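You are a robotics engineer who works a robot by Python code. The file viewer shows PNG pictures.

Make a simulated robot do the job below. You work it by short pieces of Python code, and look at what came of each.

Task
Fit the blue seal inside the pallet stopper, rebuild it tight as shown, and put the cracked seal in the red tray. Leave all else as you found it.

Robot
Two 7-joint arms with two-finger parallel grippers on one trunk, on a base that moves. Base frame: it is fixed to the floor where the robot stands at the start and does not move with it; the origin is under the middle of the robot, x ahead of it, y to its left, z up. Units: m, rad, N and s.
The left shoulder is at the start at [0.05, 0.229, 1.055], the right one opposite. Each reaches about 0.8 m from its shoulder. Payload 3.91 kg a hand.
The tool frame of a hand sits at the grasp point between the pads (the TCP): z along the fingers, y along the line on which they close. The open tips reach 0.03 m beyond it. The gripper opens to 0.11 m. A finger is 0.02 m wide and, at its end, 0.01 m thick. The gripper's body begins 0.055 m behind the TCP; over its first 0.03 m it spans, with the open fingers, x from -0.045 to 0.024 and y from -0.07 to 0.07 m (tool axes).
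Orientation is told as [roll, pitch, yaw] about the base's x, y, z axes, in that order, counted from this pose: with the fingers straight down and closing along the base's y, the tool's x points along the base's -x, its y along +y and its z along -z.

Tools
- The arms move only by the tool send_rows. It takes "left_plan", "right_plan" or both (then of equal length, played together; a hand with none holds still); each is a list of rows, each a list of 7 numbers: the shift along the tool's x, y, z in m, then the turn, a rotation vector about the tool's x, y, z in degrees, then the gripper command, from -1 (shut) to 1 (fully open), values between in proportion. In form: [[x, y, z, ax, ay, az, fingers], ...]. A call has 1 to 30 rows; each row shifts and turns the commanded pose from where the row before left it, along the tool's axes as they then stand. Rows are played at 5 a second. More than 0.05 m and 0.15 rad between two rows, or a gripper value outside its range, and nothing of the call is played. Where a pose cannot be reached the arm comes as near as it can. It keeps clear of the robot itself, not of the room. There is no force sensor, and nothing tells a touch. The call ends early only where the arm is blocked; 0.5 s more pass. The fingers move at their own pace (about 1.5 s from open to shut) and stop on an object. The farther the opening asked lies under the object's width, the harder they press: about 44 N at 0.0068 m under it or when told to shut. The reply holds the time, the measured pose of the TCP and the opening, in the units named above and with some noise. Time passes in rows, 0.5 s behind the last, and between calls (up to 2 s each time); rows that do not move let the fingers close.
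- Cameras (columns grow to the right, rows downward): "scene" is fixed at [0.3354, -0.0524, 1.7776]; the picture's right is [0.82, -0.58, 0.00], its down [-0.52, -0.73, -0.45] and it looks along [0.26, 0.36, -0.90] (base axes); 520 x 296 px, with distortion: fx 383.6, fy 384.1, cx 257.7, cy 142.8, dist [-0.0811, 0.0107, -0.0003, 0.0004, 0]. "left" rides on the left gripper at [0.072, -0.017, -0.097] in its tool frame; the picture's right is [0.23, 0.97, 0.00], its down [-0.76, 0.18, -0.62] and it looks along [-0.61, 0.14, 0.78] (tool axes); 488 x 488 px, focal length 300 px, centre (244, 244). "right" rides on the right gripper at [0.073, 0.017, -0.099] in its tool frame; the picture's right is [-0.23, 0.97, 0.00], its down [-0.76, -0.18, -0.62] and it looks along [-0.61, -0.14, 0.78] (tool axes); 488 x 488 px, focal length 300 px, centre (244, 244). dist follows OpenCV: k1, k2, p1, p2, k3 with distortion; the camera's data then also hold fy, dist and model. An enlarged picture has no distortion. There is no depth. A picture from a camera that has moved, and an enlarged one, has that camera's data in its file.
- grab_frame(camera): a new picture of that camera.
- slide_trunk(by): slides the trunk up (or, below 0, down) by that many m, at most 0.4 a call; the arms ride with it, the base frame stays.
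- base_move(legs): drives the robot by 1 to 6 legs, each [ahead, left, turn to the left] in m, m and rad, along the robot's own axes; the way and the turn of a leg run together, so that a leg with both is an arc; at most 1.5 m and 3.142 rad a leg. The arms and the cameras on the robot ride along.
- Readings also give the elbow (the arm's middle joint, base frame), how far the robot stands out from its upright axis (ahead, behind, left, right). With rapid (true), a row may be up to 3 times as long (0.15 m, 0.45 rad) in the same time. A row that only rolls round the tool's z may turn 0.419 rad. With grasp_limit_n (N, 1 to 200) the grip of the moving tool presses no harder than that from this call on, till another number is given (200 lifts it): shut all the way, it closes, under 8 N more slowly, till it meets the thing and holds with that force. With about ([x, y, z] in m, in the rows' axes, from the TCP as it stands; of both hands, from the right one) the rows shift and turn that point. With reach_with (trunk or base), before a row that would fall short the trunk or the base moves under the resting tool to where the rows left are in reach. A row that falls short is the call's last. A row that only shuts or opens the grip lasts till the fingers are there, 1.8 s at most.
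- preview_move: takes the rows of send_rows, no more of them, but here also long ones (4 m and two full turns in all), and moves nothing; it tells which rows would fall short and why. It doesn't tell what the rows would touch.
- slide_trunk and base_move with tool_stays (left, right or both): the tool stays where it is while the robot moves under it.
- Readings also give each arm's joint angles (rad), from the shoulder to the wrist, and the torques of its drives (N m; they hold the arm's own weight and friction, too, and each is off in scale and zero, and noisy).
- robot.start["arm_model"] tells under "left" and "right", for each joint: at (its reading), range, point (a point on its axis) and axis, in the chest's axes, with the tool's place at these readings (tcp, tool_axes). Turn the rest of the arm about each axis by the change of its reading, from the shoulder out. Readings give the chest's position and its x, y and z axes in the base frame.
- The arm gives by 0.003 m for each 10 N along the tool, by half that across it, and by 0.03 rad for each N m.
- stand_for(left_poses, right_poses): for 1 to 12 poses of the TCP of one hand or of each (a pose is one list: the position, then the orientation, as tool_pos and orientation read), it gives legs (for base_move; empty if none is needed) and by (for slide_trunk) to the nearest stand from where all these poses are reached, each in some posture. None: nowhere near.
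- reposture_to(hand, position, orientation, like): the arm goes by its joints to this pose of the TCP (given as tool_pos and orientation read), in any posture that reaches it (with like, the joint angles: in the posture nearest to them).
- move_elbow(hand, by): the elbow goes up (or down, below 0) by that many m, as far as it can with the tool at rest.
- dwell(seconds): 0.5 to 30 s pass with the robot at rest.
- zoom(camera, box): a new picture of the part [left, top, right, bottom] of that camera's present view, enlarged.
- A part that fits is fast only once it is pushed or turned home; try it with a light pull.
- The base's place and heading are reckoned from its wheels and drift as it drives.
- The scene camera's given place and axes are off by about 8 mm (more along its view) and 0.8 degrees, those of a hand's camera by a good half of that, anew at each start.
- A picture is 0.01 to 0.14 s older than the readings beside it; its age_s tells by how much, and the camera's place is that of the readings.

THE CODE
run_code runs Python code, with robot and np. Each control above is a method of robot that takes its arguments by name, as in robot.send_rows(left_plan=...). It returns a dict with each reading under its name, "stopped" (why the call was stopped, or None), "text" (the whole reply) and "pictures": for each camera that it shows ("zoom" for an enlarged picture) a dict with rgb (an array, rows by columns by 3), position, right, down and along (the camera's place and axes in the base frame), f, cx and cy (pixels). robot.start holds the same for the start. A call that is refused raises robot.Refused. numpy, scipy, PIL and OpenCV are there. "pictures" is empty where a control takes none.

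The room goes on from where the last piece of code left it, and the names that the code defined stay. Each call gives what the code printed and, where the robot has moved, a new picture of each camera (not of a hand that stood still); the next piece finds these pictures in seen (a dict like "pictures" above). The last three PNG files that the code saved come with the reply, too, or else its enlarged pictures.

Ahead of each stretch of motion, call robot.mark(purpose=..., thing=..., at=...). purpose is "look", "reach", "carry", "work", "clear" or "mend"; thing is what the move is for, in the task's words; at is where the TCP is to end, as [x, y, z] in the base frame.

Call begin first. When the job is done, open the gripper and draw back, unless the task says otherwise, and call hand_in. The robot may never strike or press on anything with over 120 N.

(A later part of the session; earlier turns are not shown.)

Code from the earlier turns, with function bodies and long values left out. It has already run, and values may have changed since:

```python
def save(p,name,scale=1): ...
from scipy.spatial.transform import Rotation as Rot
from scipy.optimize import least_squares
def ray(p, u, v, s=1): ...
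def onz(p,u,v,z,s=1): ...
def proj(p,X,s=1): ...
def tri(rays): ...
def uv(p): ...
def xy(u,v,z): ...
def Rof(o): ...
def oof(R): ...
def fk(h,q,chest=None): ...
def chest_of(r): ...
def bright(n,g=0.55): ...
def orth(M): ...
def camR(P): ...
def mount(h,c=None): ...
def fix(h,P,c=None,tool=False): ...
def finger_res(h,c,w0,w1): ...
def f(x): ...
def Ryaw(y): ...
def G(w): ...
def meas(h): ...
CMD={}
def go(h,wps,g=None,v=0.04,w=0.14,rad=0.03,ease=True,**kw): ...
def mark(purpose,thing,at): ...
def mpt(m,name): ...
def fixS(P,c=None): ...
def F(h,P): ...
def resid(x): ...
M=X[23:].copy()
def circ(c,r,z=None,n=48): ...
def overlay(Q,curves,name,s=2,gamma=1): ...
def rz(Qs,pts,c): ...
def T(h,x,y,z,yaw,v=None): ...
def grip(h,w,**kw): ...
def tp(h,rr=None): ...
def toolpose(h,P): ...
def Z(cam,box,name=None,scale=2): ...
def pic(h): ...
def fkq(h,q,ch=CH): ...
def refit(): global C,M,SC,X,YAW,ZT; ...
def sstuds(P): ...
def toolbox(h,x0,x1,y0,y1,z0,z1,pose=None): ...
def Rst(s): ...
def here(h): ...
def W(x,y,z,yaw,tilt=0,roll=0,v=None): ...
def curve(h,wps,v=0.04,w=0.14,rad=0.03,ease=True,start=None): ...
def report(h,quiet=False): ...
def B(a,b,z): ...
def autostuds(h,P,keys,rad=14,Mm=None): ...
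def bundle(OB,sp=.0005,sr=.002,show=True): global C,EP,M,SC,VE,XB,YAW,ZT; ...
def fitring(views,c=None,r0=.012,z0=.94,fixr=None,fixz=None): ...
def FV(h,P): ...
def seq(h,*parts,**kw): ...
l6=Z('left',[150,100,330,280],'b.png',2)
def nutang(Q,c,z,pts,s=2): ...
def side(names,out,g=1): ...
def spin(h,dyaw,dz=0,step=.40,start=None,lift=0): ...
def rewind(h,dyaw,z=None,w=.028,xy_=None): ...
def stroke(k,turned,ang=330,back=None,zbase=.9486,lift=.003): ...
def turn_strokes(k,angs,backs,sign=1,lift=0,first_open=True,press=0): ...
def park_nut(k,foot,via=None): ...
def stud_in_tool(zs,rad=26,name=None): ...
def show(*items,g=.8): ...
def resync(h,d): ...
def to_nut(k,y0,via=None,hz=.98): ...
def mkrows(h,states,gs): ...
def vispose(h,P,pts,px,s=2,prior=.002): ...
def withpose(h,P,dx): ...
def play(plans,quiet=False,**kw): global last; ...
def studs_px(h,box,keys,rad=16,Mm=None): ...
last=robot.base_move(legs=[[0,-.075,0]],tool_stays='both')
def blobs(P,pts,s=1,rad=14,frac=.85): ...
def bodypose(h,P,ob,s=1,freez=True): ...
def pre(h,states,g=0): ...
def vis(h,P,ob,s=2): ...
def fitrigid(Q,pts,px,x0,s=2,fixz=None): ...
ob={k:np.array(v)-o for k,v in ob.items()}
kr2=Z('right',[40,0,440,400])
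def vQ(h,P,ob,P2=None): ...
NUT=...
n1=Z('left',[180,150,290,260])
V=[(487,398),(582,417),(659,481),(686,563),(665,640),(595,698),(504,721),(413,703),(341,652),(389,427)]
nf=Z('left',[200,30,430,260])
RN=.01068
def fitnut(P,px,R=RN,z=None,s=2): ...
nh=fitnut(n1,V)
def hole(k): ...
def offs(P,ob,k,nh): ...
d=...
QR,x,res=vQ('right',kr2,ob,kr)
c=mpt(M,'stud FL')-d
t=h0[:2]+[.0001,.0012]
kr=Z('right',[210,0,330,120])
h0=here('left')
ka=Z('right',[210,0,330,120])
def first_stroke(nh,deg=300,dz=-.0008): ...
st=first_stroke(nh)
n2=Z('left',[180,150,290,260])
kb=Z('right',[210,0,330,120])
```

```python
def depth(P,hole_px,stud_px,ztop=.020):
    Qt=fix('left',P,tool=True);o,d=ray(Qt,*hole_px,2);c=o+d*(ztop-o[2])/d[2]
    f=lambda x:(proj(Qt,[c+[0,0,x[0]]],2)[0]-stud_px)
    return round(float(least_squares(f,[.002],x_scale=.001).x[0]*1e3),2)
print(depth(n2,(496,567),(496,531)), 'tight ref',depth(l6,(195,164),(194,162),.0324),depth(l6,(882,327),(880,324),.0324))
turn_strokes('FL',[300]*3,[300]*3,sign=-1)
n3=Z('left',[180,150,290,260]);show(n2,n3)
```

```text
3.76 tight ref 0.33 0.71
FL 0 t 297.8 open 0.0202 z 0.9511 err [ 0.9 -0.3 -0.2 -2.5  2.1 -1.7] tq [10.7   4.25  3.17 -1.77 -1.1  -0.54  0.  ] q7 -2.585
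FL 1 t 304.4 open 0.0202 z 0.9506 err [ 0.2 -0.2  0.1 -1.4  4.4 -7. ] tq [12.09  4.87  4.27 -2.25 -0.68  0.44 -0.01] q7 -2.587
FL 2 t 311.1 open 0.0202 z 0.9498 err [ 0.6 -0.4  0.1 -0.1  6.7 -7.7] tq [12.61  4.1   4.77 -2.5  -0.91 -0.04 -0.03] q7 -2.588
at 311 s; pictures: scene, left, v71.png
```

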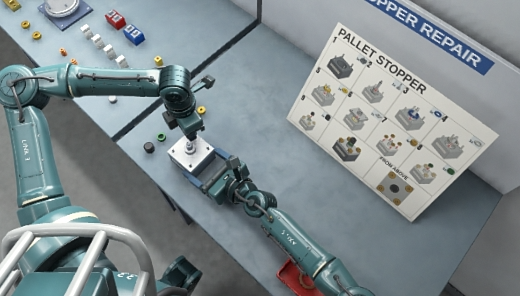

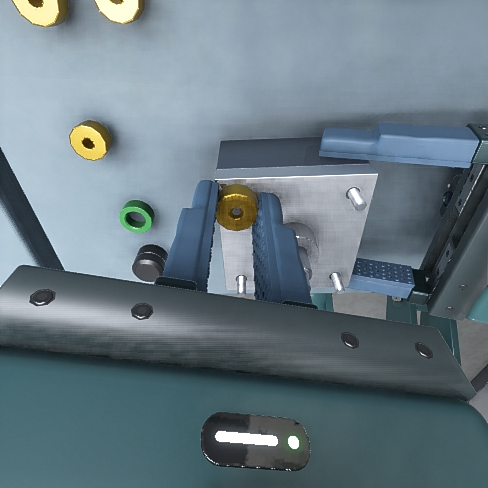

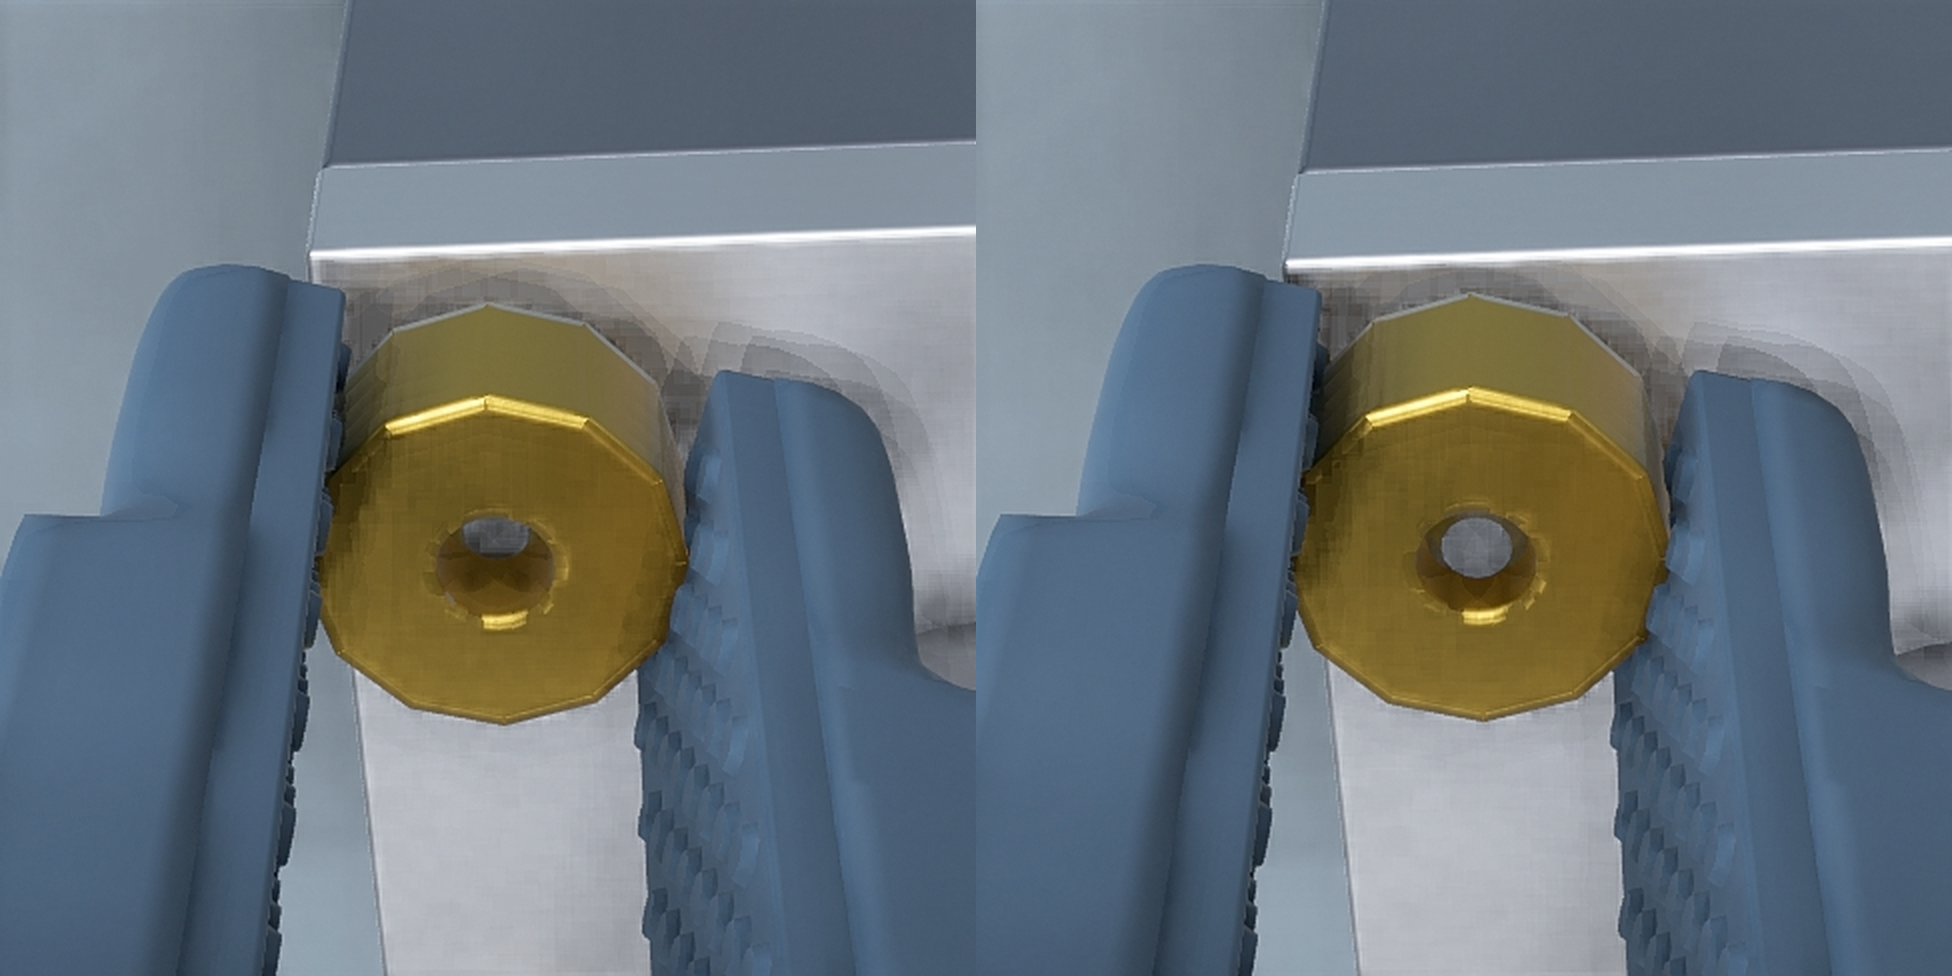

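```python
print(depth(n3,(500,562),(500,546)))
turn_strokes('FL',[225],[300],sign=-1)
def nudge(deg):
    s=here('left');st=spin('left',-np.radians(deg),-deg/360*.001,step=.14)
    play({'left':(st,-1)},quiet=True);tq=last['left_joint torques'][6];e=CMD['left']['err']
    print('yaw',round(here('left')[3],3),'tq7',tq,'yawerr',round(e[5]*1e3,1),'open',last['left_opening'],'t',last['time_s']);return tq,e[5]
for i in range(6):
    tq,e=nudge(15)
    if abs(tq)>.2 or e>.012: break
n4=Z('left',[180,150,290,260]);kb=Z('right',[210,0,330,120]);show(n4,kb)
```

```text
1.66
FL 0 t 317.4 open 0.0202 z 0.9498 err [ 0.5 -0.7  0.7 -4.6  2.  -4.6] tq [12.06  4.72  3.92 -2.13 -1.25 -0.11  0.01] q7 -1.285
yaw -2.106 tq7 0.01 yawerr -1.0 open 0.0202 t 318.4
yaw -2.368 tq7 -0.16 yawerr 2.3 open 0.0202 t 319.5
yaw -2.629 tq7 -0.24 yawerr 5.9 open 0.0202 t 320.5
at 320 s; pictures: scene, left, v72.png
```

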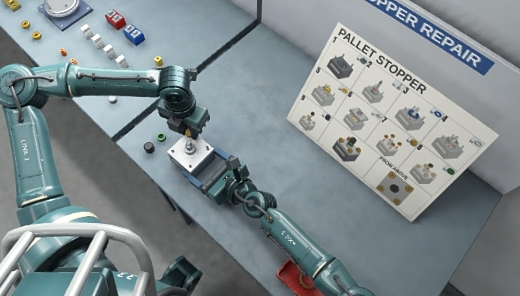

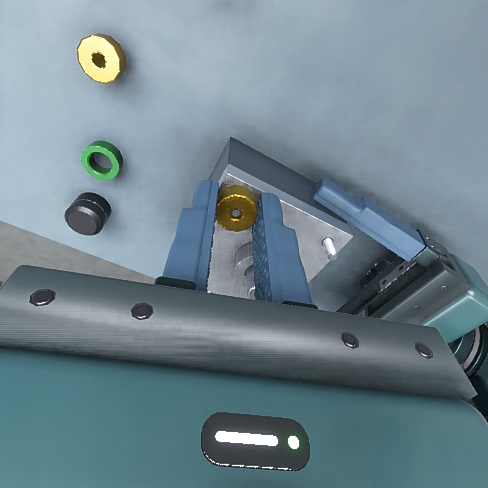

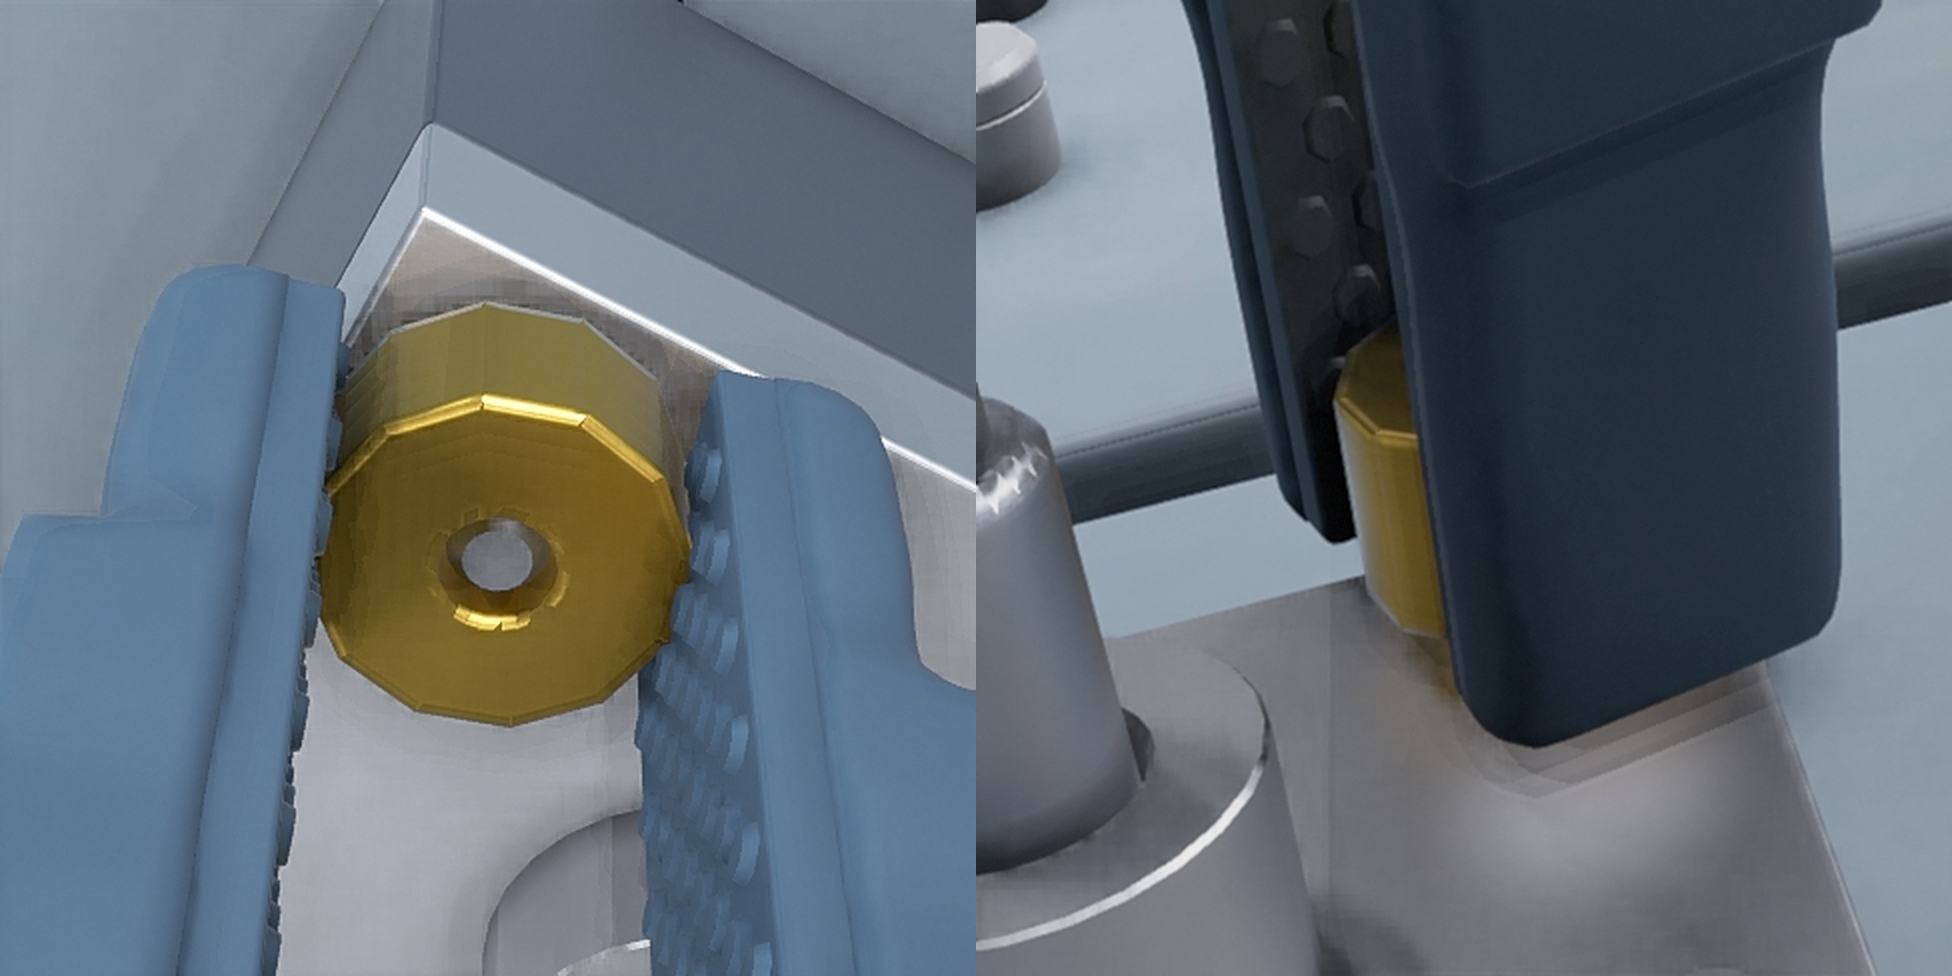

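```python
for i in range(2):
    tq,e=nudge(15)
    if abs(tq)>.5: break
n5=Z('left',[180,150,290,260]);show(n4,n5)
```

```text
yaw -2.891 tq7 -0.34 yawerr 8.1 open 0.0205 t 321.4
yaw -3.153 tq7 -0.06 yawerr 2.2 open 0.0209 t 322.3
at 322 s; pictures: scene, left, v73.png
```

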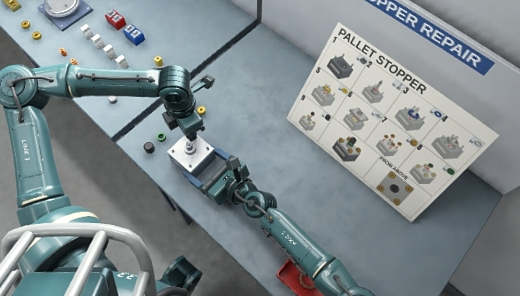

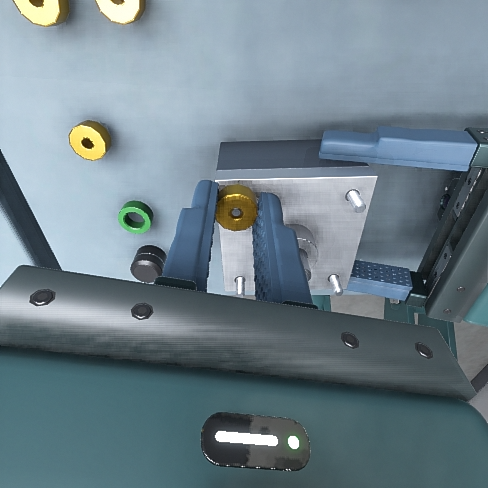

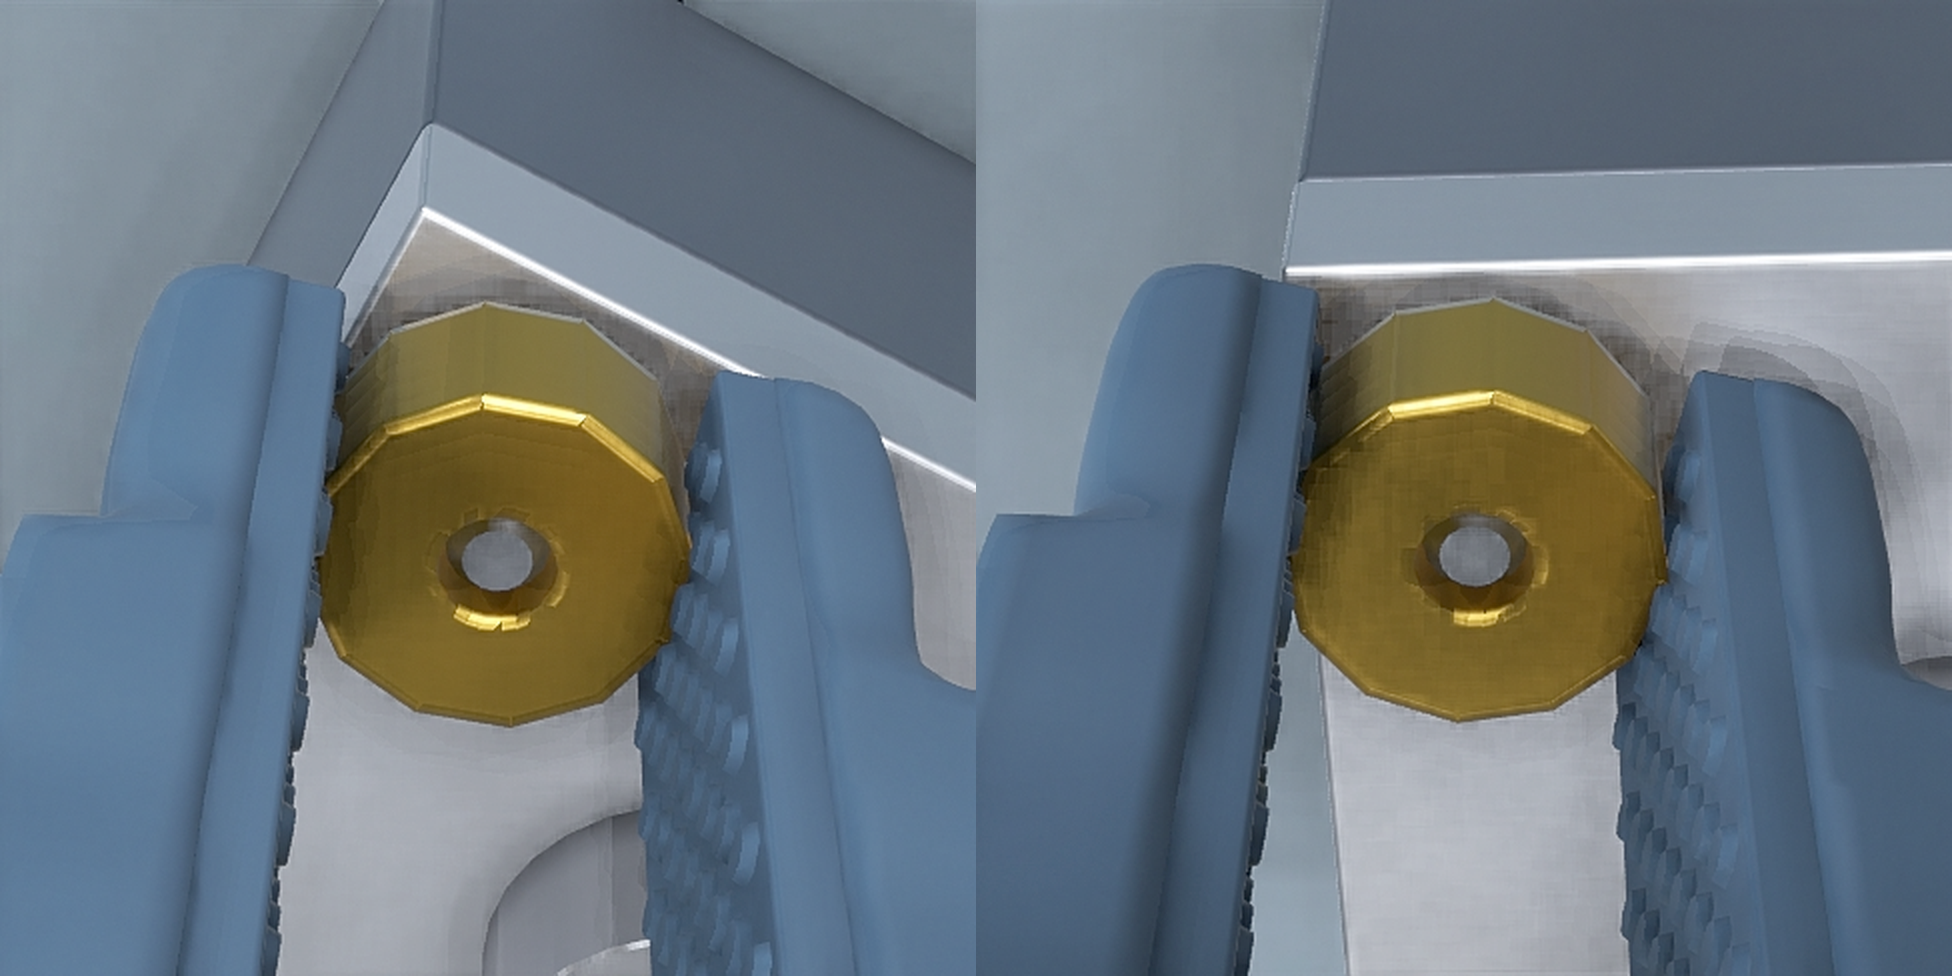

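```python
def to_parked(n,y0,via=None,z=.8940,g=.030,thing='nut'):
    h0=here('left');dy=y0-h0[3]
    wp=[W(*h0[:2],.970,h0[3]+dy*.08,v=.014)]
    if via is not None: wp+=[W(*via,h0[3]+dy*.5,v=.03)]
    wp+=[W(*n,.965,h0[3]+dy*.9,v=.03),W(*n,.915,y0,v=.03),W(*n,z,y0,v=.012)]
    st=curve('left',wp,rad=.010,w=.41);print(np.array(st)[:,:4].round(3).tolist());print(robot.preview_move(left_plan=mkrows('left',st,0))['text'])
    mark('clear','nut',[*h0[:2],.97]);grip('left',.030,quiet=True)
    mark('reach',thing,[*n,z]);play({'left':(st,G(g))},rapid=True)
to_parked(NUT['NR']+[0,.001],1.035,via=B(.07,.075,.985))
n1=Z('left',[180,150,290,260]);show(n1)
```

```text
[[0.464, 0.414, 0.956, -3.043], [0.466, 0.418, 0.97, -2.718], [0.472, 0.429, 0.974, -2.313], [0.478, 0.441, 0.978, -1.908], [0.484, 0.452, 0.981, -1.503], [0.491, 0.464, 0.984, -1.098], [0.499, 0.478, 0.981, -0.692], [0.507, 0.492, 0.976, -0.287], [0.515, 0.506, 0.971, 0.118], [0.523, 0.519, 0.965, 0.523], [0.525, 0.523, 0.939, 0.833], [0.525, 0.523, 0.913, 1.021], [0.525, 0.523, 0.9, 1.035], [0.525, 0.523, 0.894, 1.035]]
every row is in reach
left t=326.0 p=[0.5259 0.5229 0.8947] yaw=1.035 err_mm=[ 0.6 -0.   0.7] mrad=[ 1.1  1.6 -1. ] open=0.0305 q7=1.096 tq=[14.49, 6.47, 3.3, -2.43, -0.01, -0.03, -0.01]
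at 326 s; pictures: scene, left, v74.png
```

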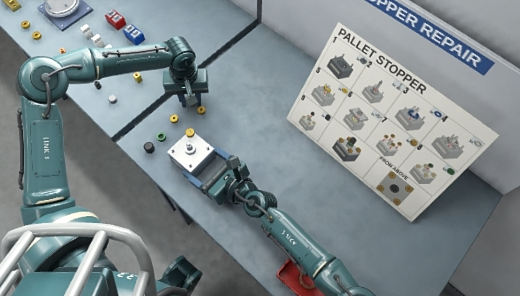

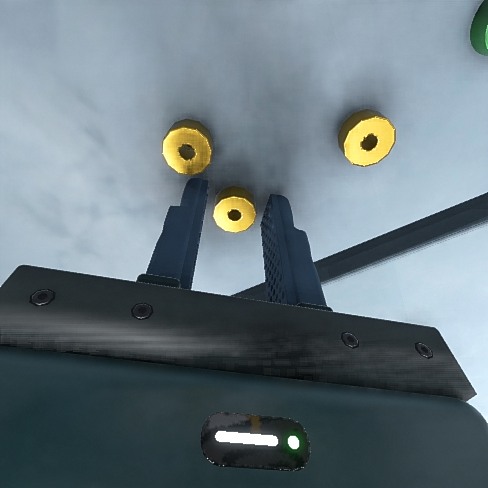

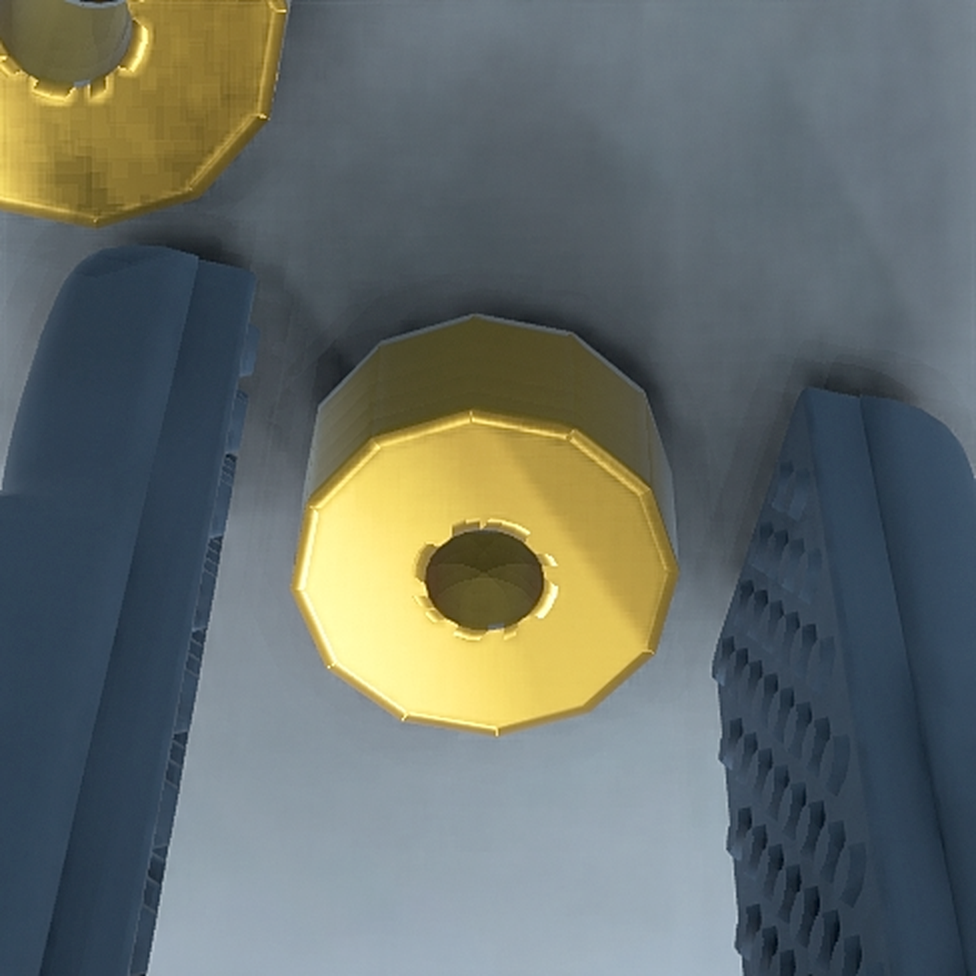

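```python
V=[(471,411),(571,430),(651,490),(678,573),(653,652),(588,711),(497,736),(404,720),(329,668),(294,589),(311,507),(373,440)]
fitnut(n1,V)
grip('left',0)
n1=Z('left',[180,150,290,260])
s1=here('left');sd=mpt(M,'stud NR');y0=1.559
wp=[W(*s1[:2],.95,s1[3],v=.028),W(*B(.05,.053,1.003),s1[3]+.25,v=.04),W(*B(-.02,-.02,1.003),y0-.05,v=.035),W(*sd[:2],.990,y0,v=.02),W(*sd[:2],.9685,y0,v=.012)]
st=curve('left',wp,rad=.015);print(np.array(st)[:,:4].round(4));print(robot.preview_move(left_plan=mkrows('left',st,-1))['text'])
mark('carry','nut',[*sd[:2],.953]);play({'left':(st,-1)})
nf=Z('left',[170,130,430,390]);kr=Z('right',[60,50,220,210]);show(n1,nf);show(kr)
```

```text
nut in hand mm [-0.41 -0.48 18.83] ang 14.0 rms 1.0
left t=326.8 p=[0.5255 0.5225 0.8947] yaw=1.035 err_mm=[ 0.2 -0.4  0.7] mrad=[-0.6  3.7 -0.2] open=0.0202 q7=1.096 tq=[14.55, 7.16, 2.97, -2.45, 0.03, -0.06, 0.02]
[[0.5253 0.5229 0.9069 1.035 ]
 [0.5253 0.5229 0.9328 1.035 ]
 [0.5178 0.5098 0.9583 1.074 ]
 [0.5018 0.4816 0.976  1.1578]
 [0.4857 0.4535 0.9938 1.2416]
 [0.4695 0.4249 1.003  1.3206]
 [0.4536 0.3968 1.003  1.3922]
 [0.4377 0.3686 1.003  1.4639]
 [0.4247 0.3459 0.9979 1.5283]
 [0.4202 0.3384 0.9854 1.5569]
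 [0.4199 0.3378 0.974  1.559 ]
 [0.4199 0.3378 0.9685 1.559 ]]
every row is in reach
left t=329.6 p=[0.4211 0.3381 0.9695] yaw=1.559 err_mm=[1.2 0.2 1. ] mrad=[-0.1  5.6  0.1] open=0.0202 q7=2.293 tq=[10.62, 4.64, 2.84, -1.99, 0.03, 0.03, 0.0]
at 330 s; pictures: scene, left, v75.png, v76.png
```

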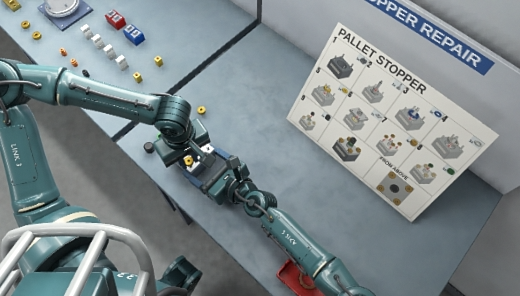

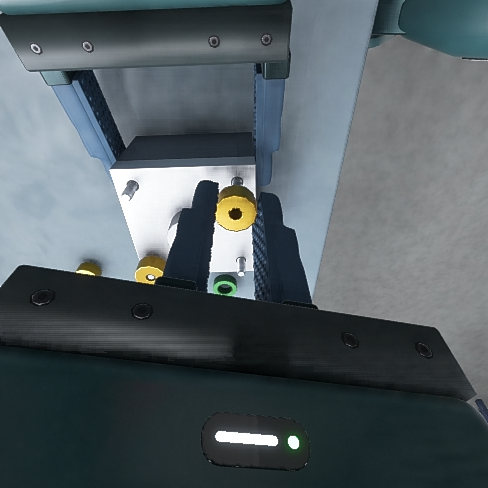

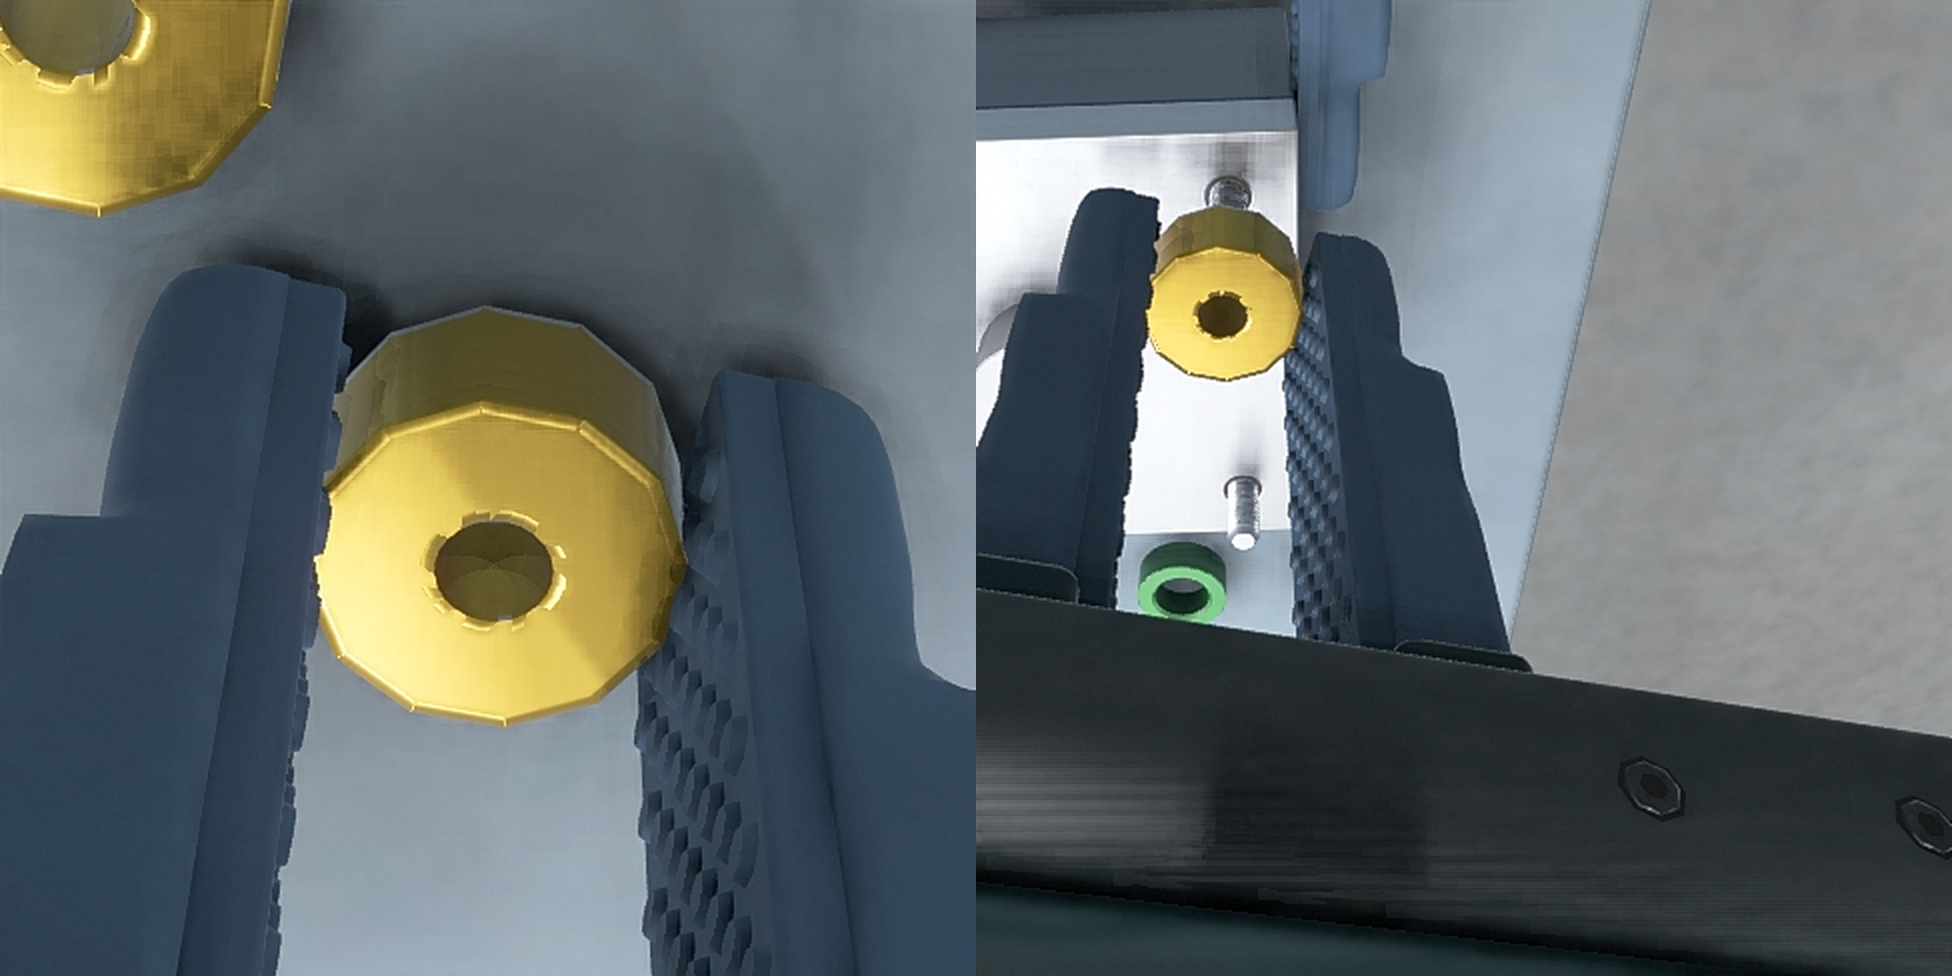

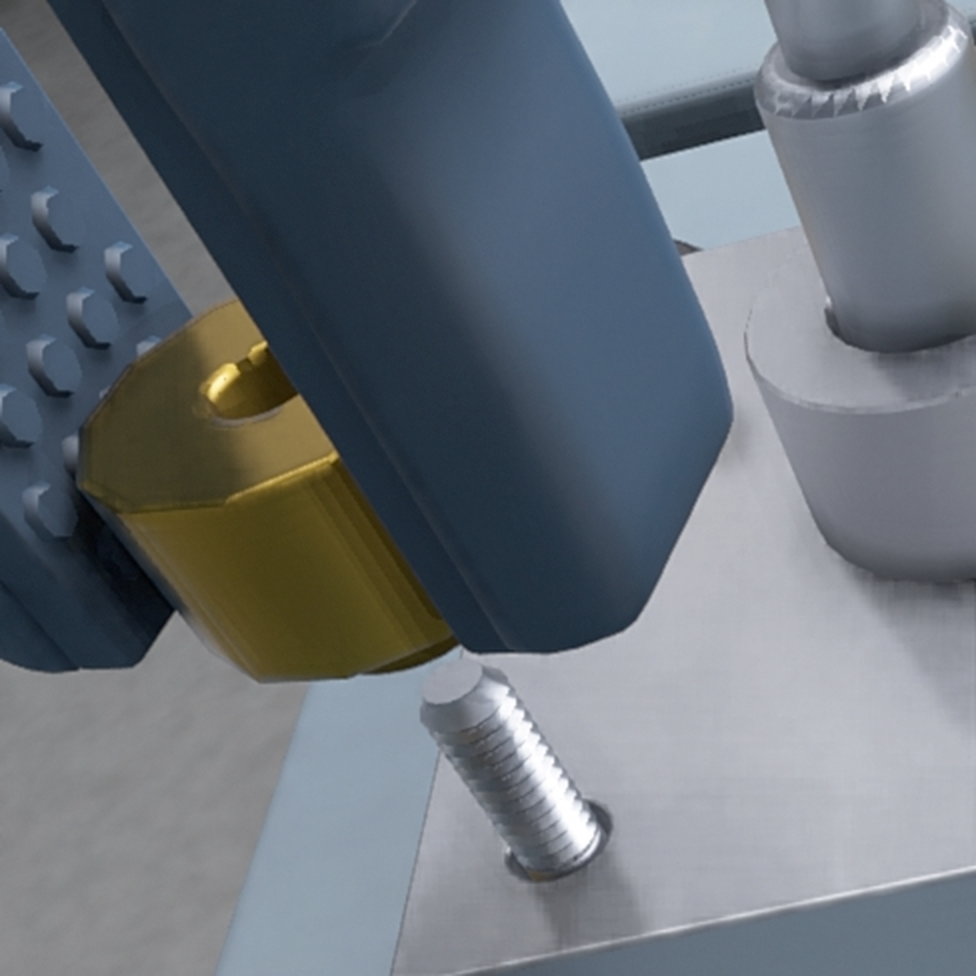

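```python
nh=fitnut(n1,[(482,402),(581,421),(659,482),(686,565),(665,643),(598,701),(505,726),(413,709),(340,657),(387,431)])
nf=Z('left',[95,115,285,305]);show(nf)
```

```text
nut in hand mm [-0.31  0.05 19.83] ang 14.2 rms 1.1
at 330 s; pictures: v77.png
```

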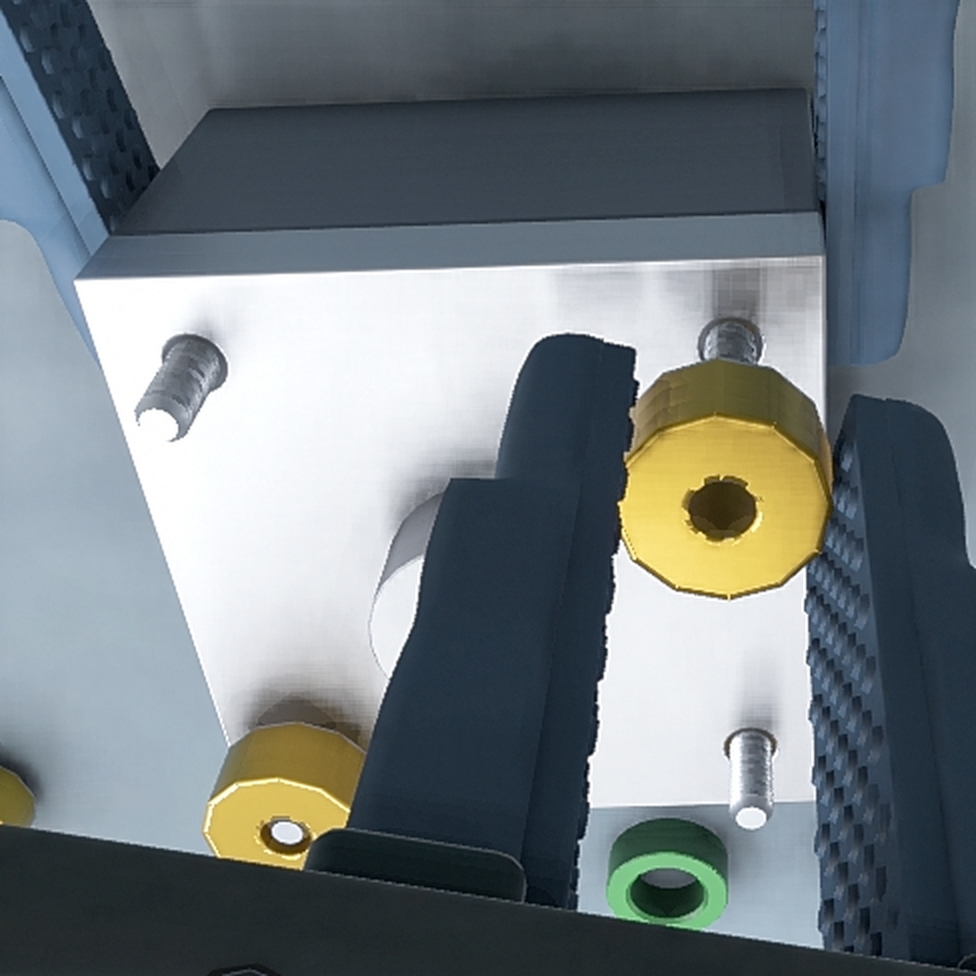

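```python
d=offs(nf,{'stud FR':(157,426),'stud FL':(287,832),'stud NL':(751,817),'cover FR':(75,281),'cover NR':(825,257),'btop NR':(821,211),'base NR':(808,88),'base FR':(211,110),hole('NR'):(731,346)},'NR',nh)
QR,x,res=vQ('right',kr2,ob,kr)
c=mpt(M,'stud NR')-d
overlay(QR,[circ(c,.006),circ(c+[0,0,.004],.0105),[mpt(M,'stud NR')],circ(c+[0,0,.015],.0105),circ(c+[0,0,.015],.0032,n=16)],'o2.png')
```

```text
pose corr [-0.4 -0.6  0.4  1.5 -1.2  2.2] res [ 1.4 -0.1  0.1  0.5  0.3  1.5  0.3 -0.5 -0.8 -0.8 -1.  -0.1 -0.4  0.6 -0.9 -0.6  0.7 -0.1]
tcp [0.4207 0.3374 0.9699] cmd [0.4199 0.3378 0.9685] foot [0.4205 0.3378 0.9351] stud-foot mm [-0.62  0.03 -5.38]
at 330 s; pictures: o2.png
```

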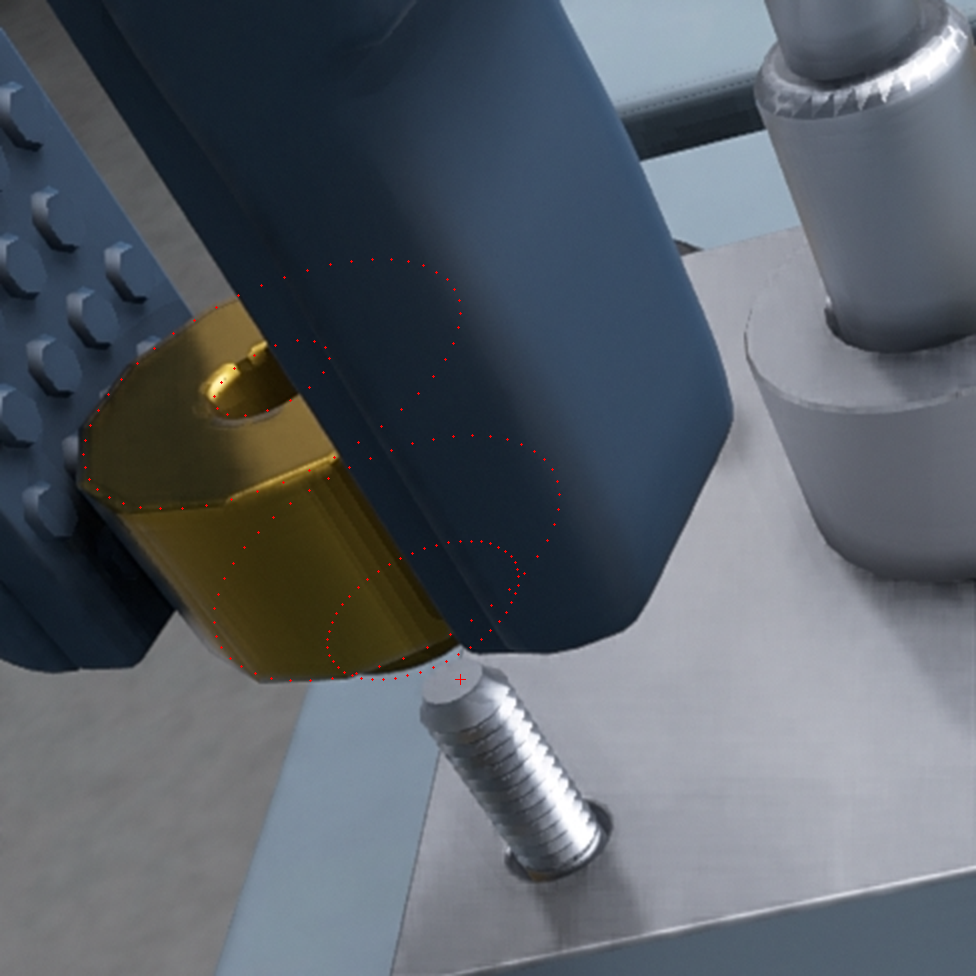

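```python
h0=here('left');t=h0[:2]+[-.0005,0]
go('left',[W(*t,.9645,h0[3],v=.004),W(*t,.9515,h0[3],v=.004)],rad=.0005)
n2=Z('left',[180,150,290,260]);kr=Z('right',[60,50,220,210]);show(n2,kr)
```

```text
left t=331.0 p=[0.421  0.3373 0.9548] yaw=1.559 err_mm=[ 1.6 -0.5  3.3] mrad=[-0.8  3.5 -1.9] open=0.0202 q7=2.307 tq=[8.29, 5.78, 2.07, -1.37, -0.2, 0.09, 0.02]
at 331 s; pictures: scene, left, v78.png
```

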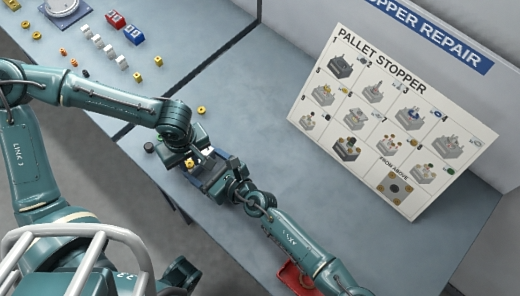

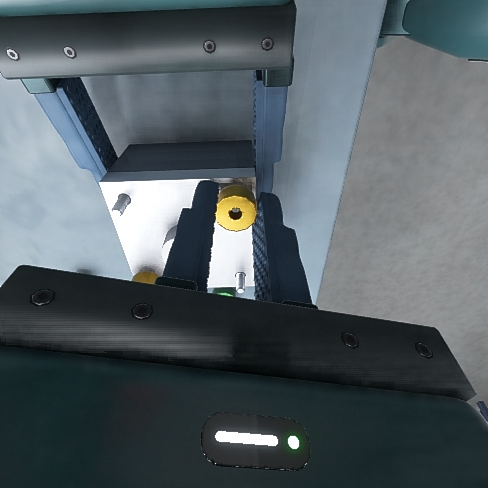

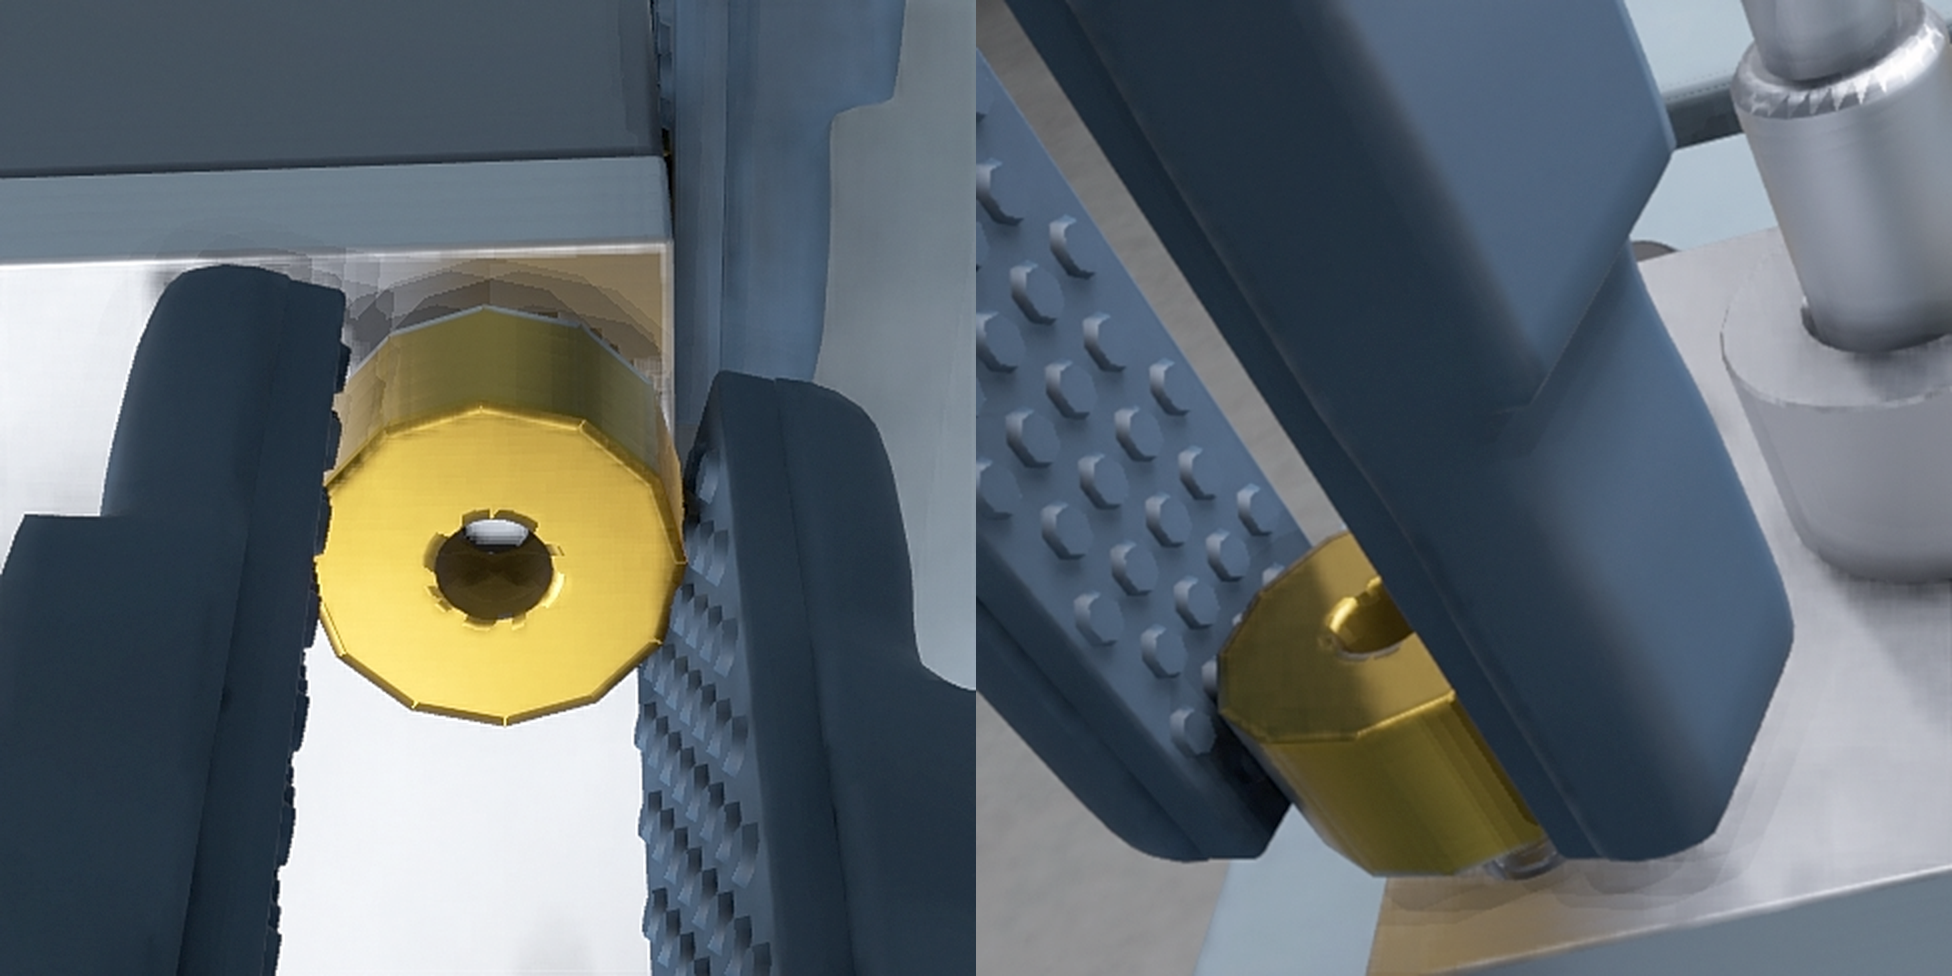

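```python
st=first_stroke(nh,dz=-.0002);print(robot.preview_move(left_plan=mkrows('left',st,-1))['text'])
mark('work','nut',st[-1]);play({'left':(st,-1)},rapid=True)
n3=Z('left',[180,150,290,260]);show(n2,n3)
```

```text
every row is in reach
left t=334.0 p=[0.4208 0.3378 0.9517] yaw=-3.677 err_mm=[ 1.4 -0.4  0.4] mrad=[-4.8 -1.8  3.5] open=0.0202 q7=-2.806 tq=[8.45, 3.56, 2.33, -0.75, -0.13, -0.5, 0.01]
at 334 s; pictures: scene, left, v79.png
```

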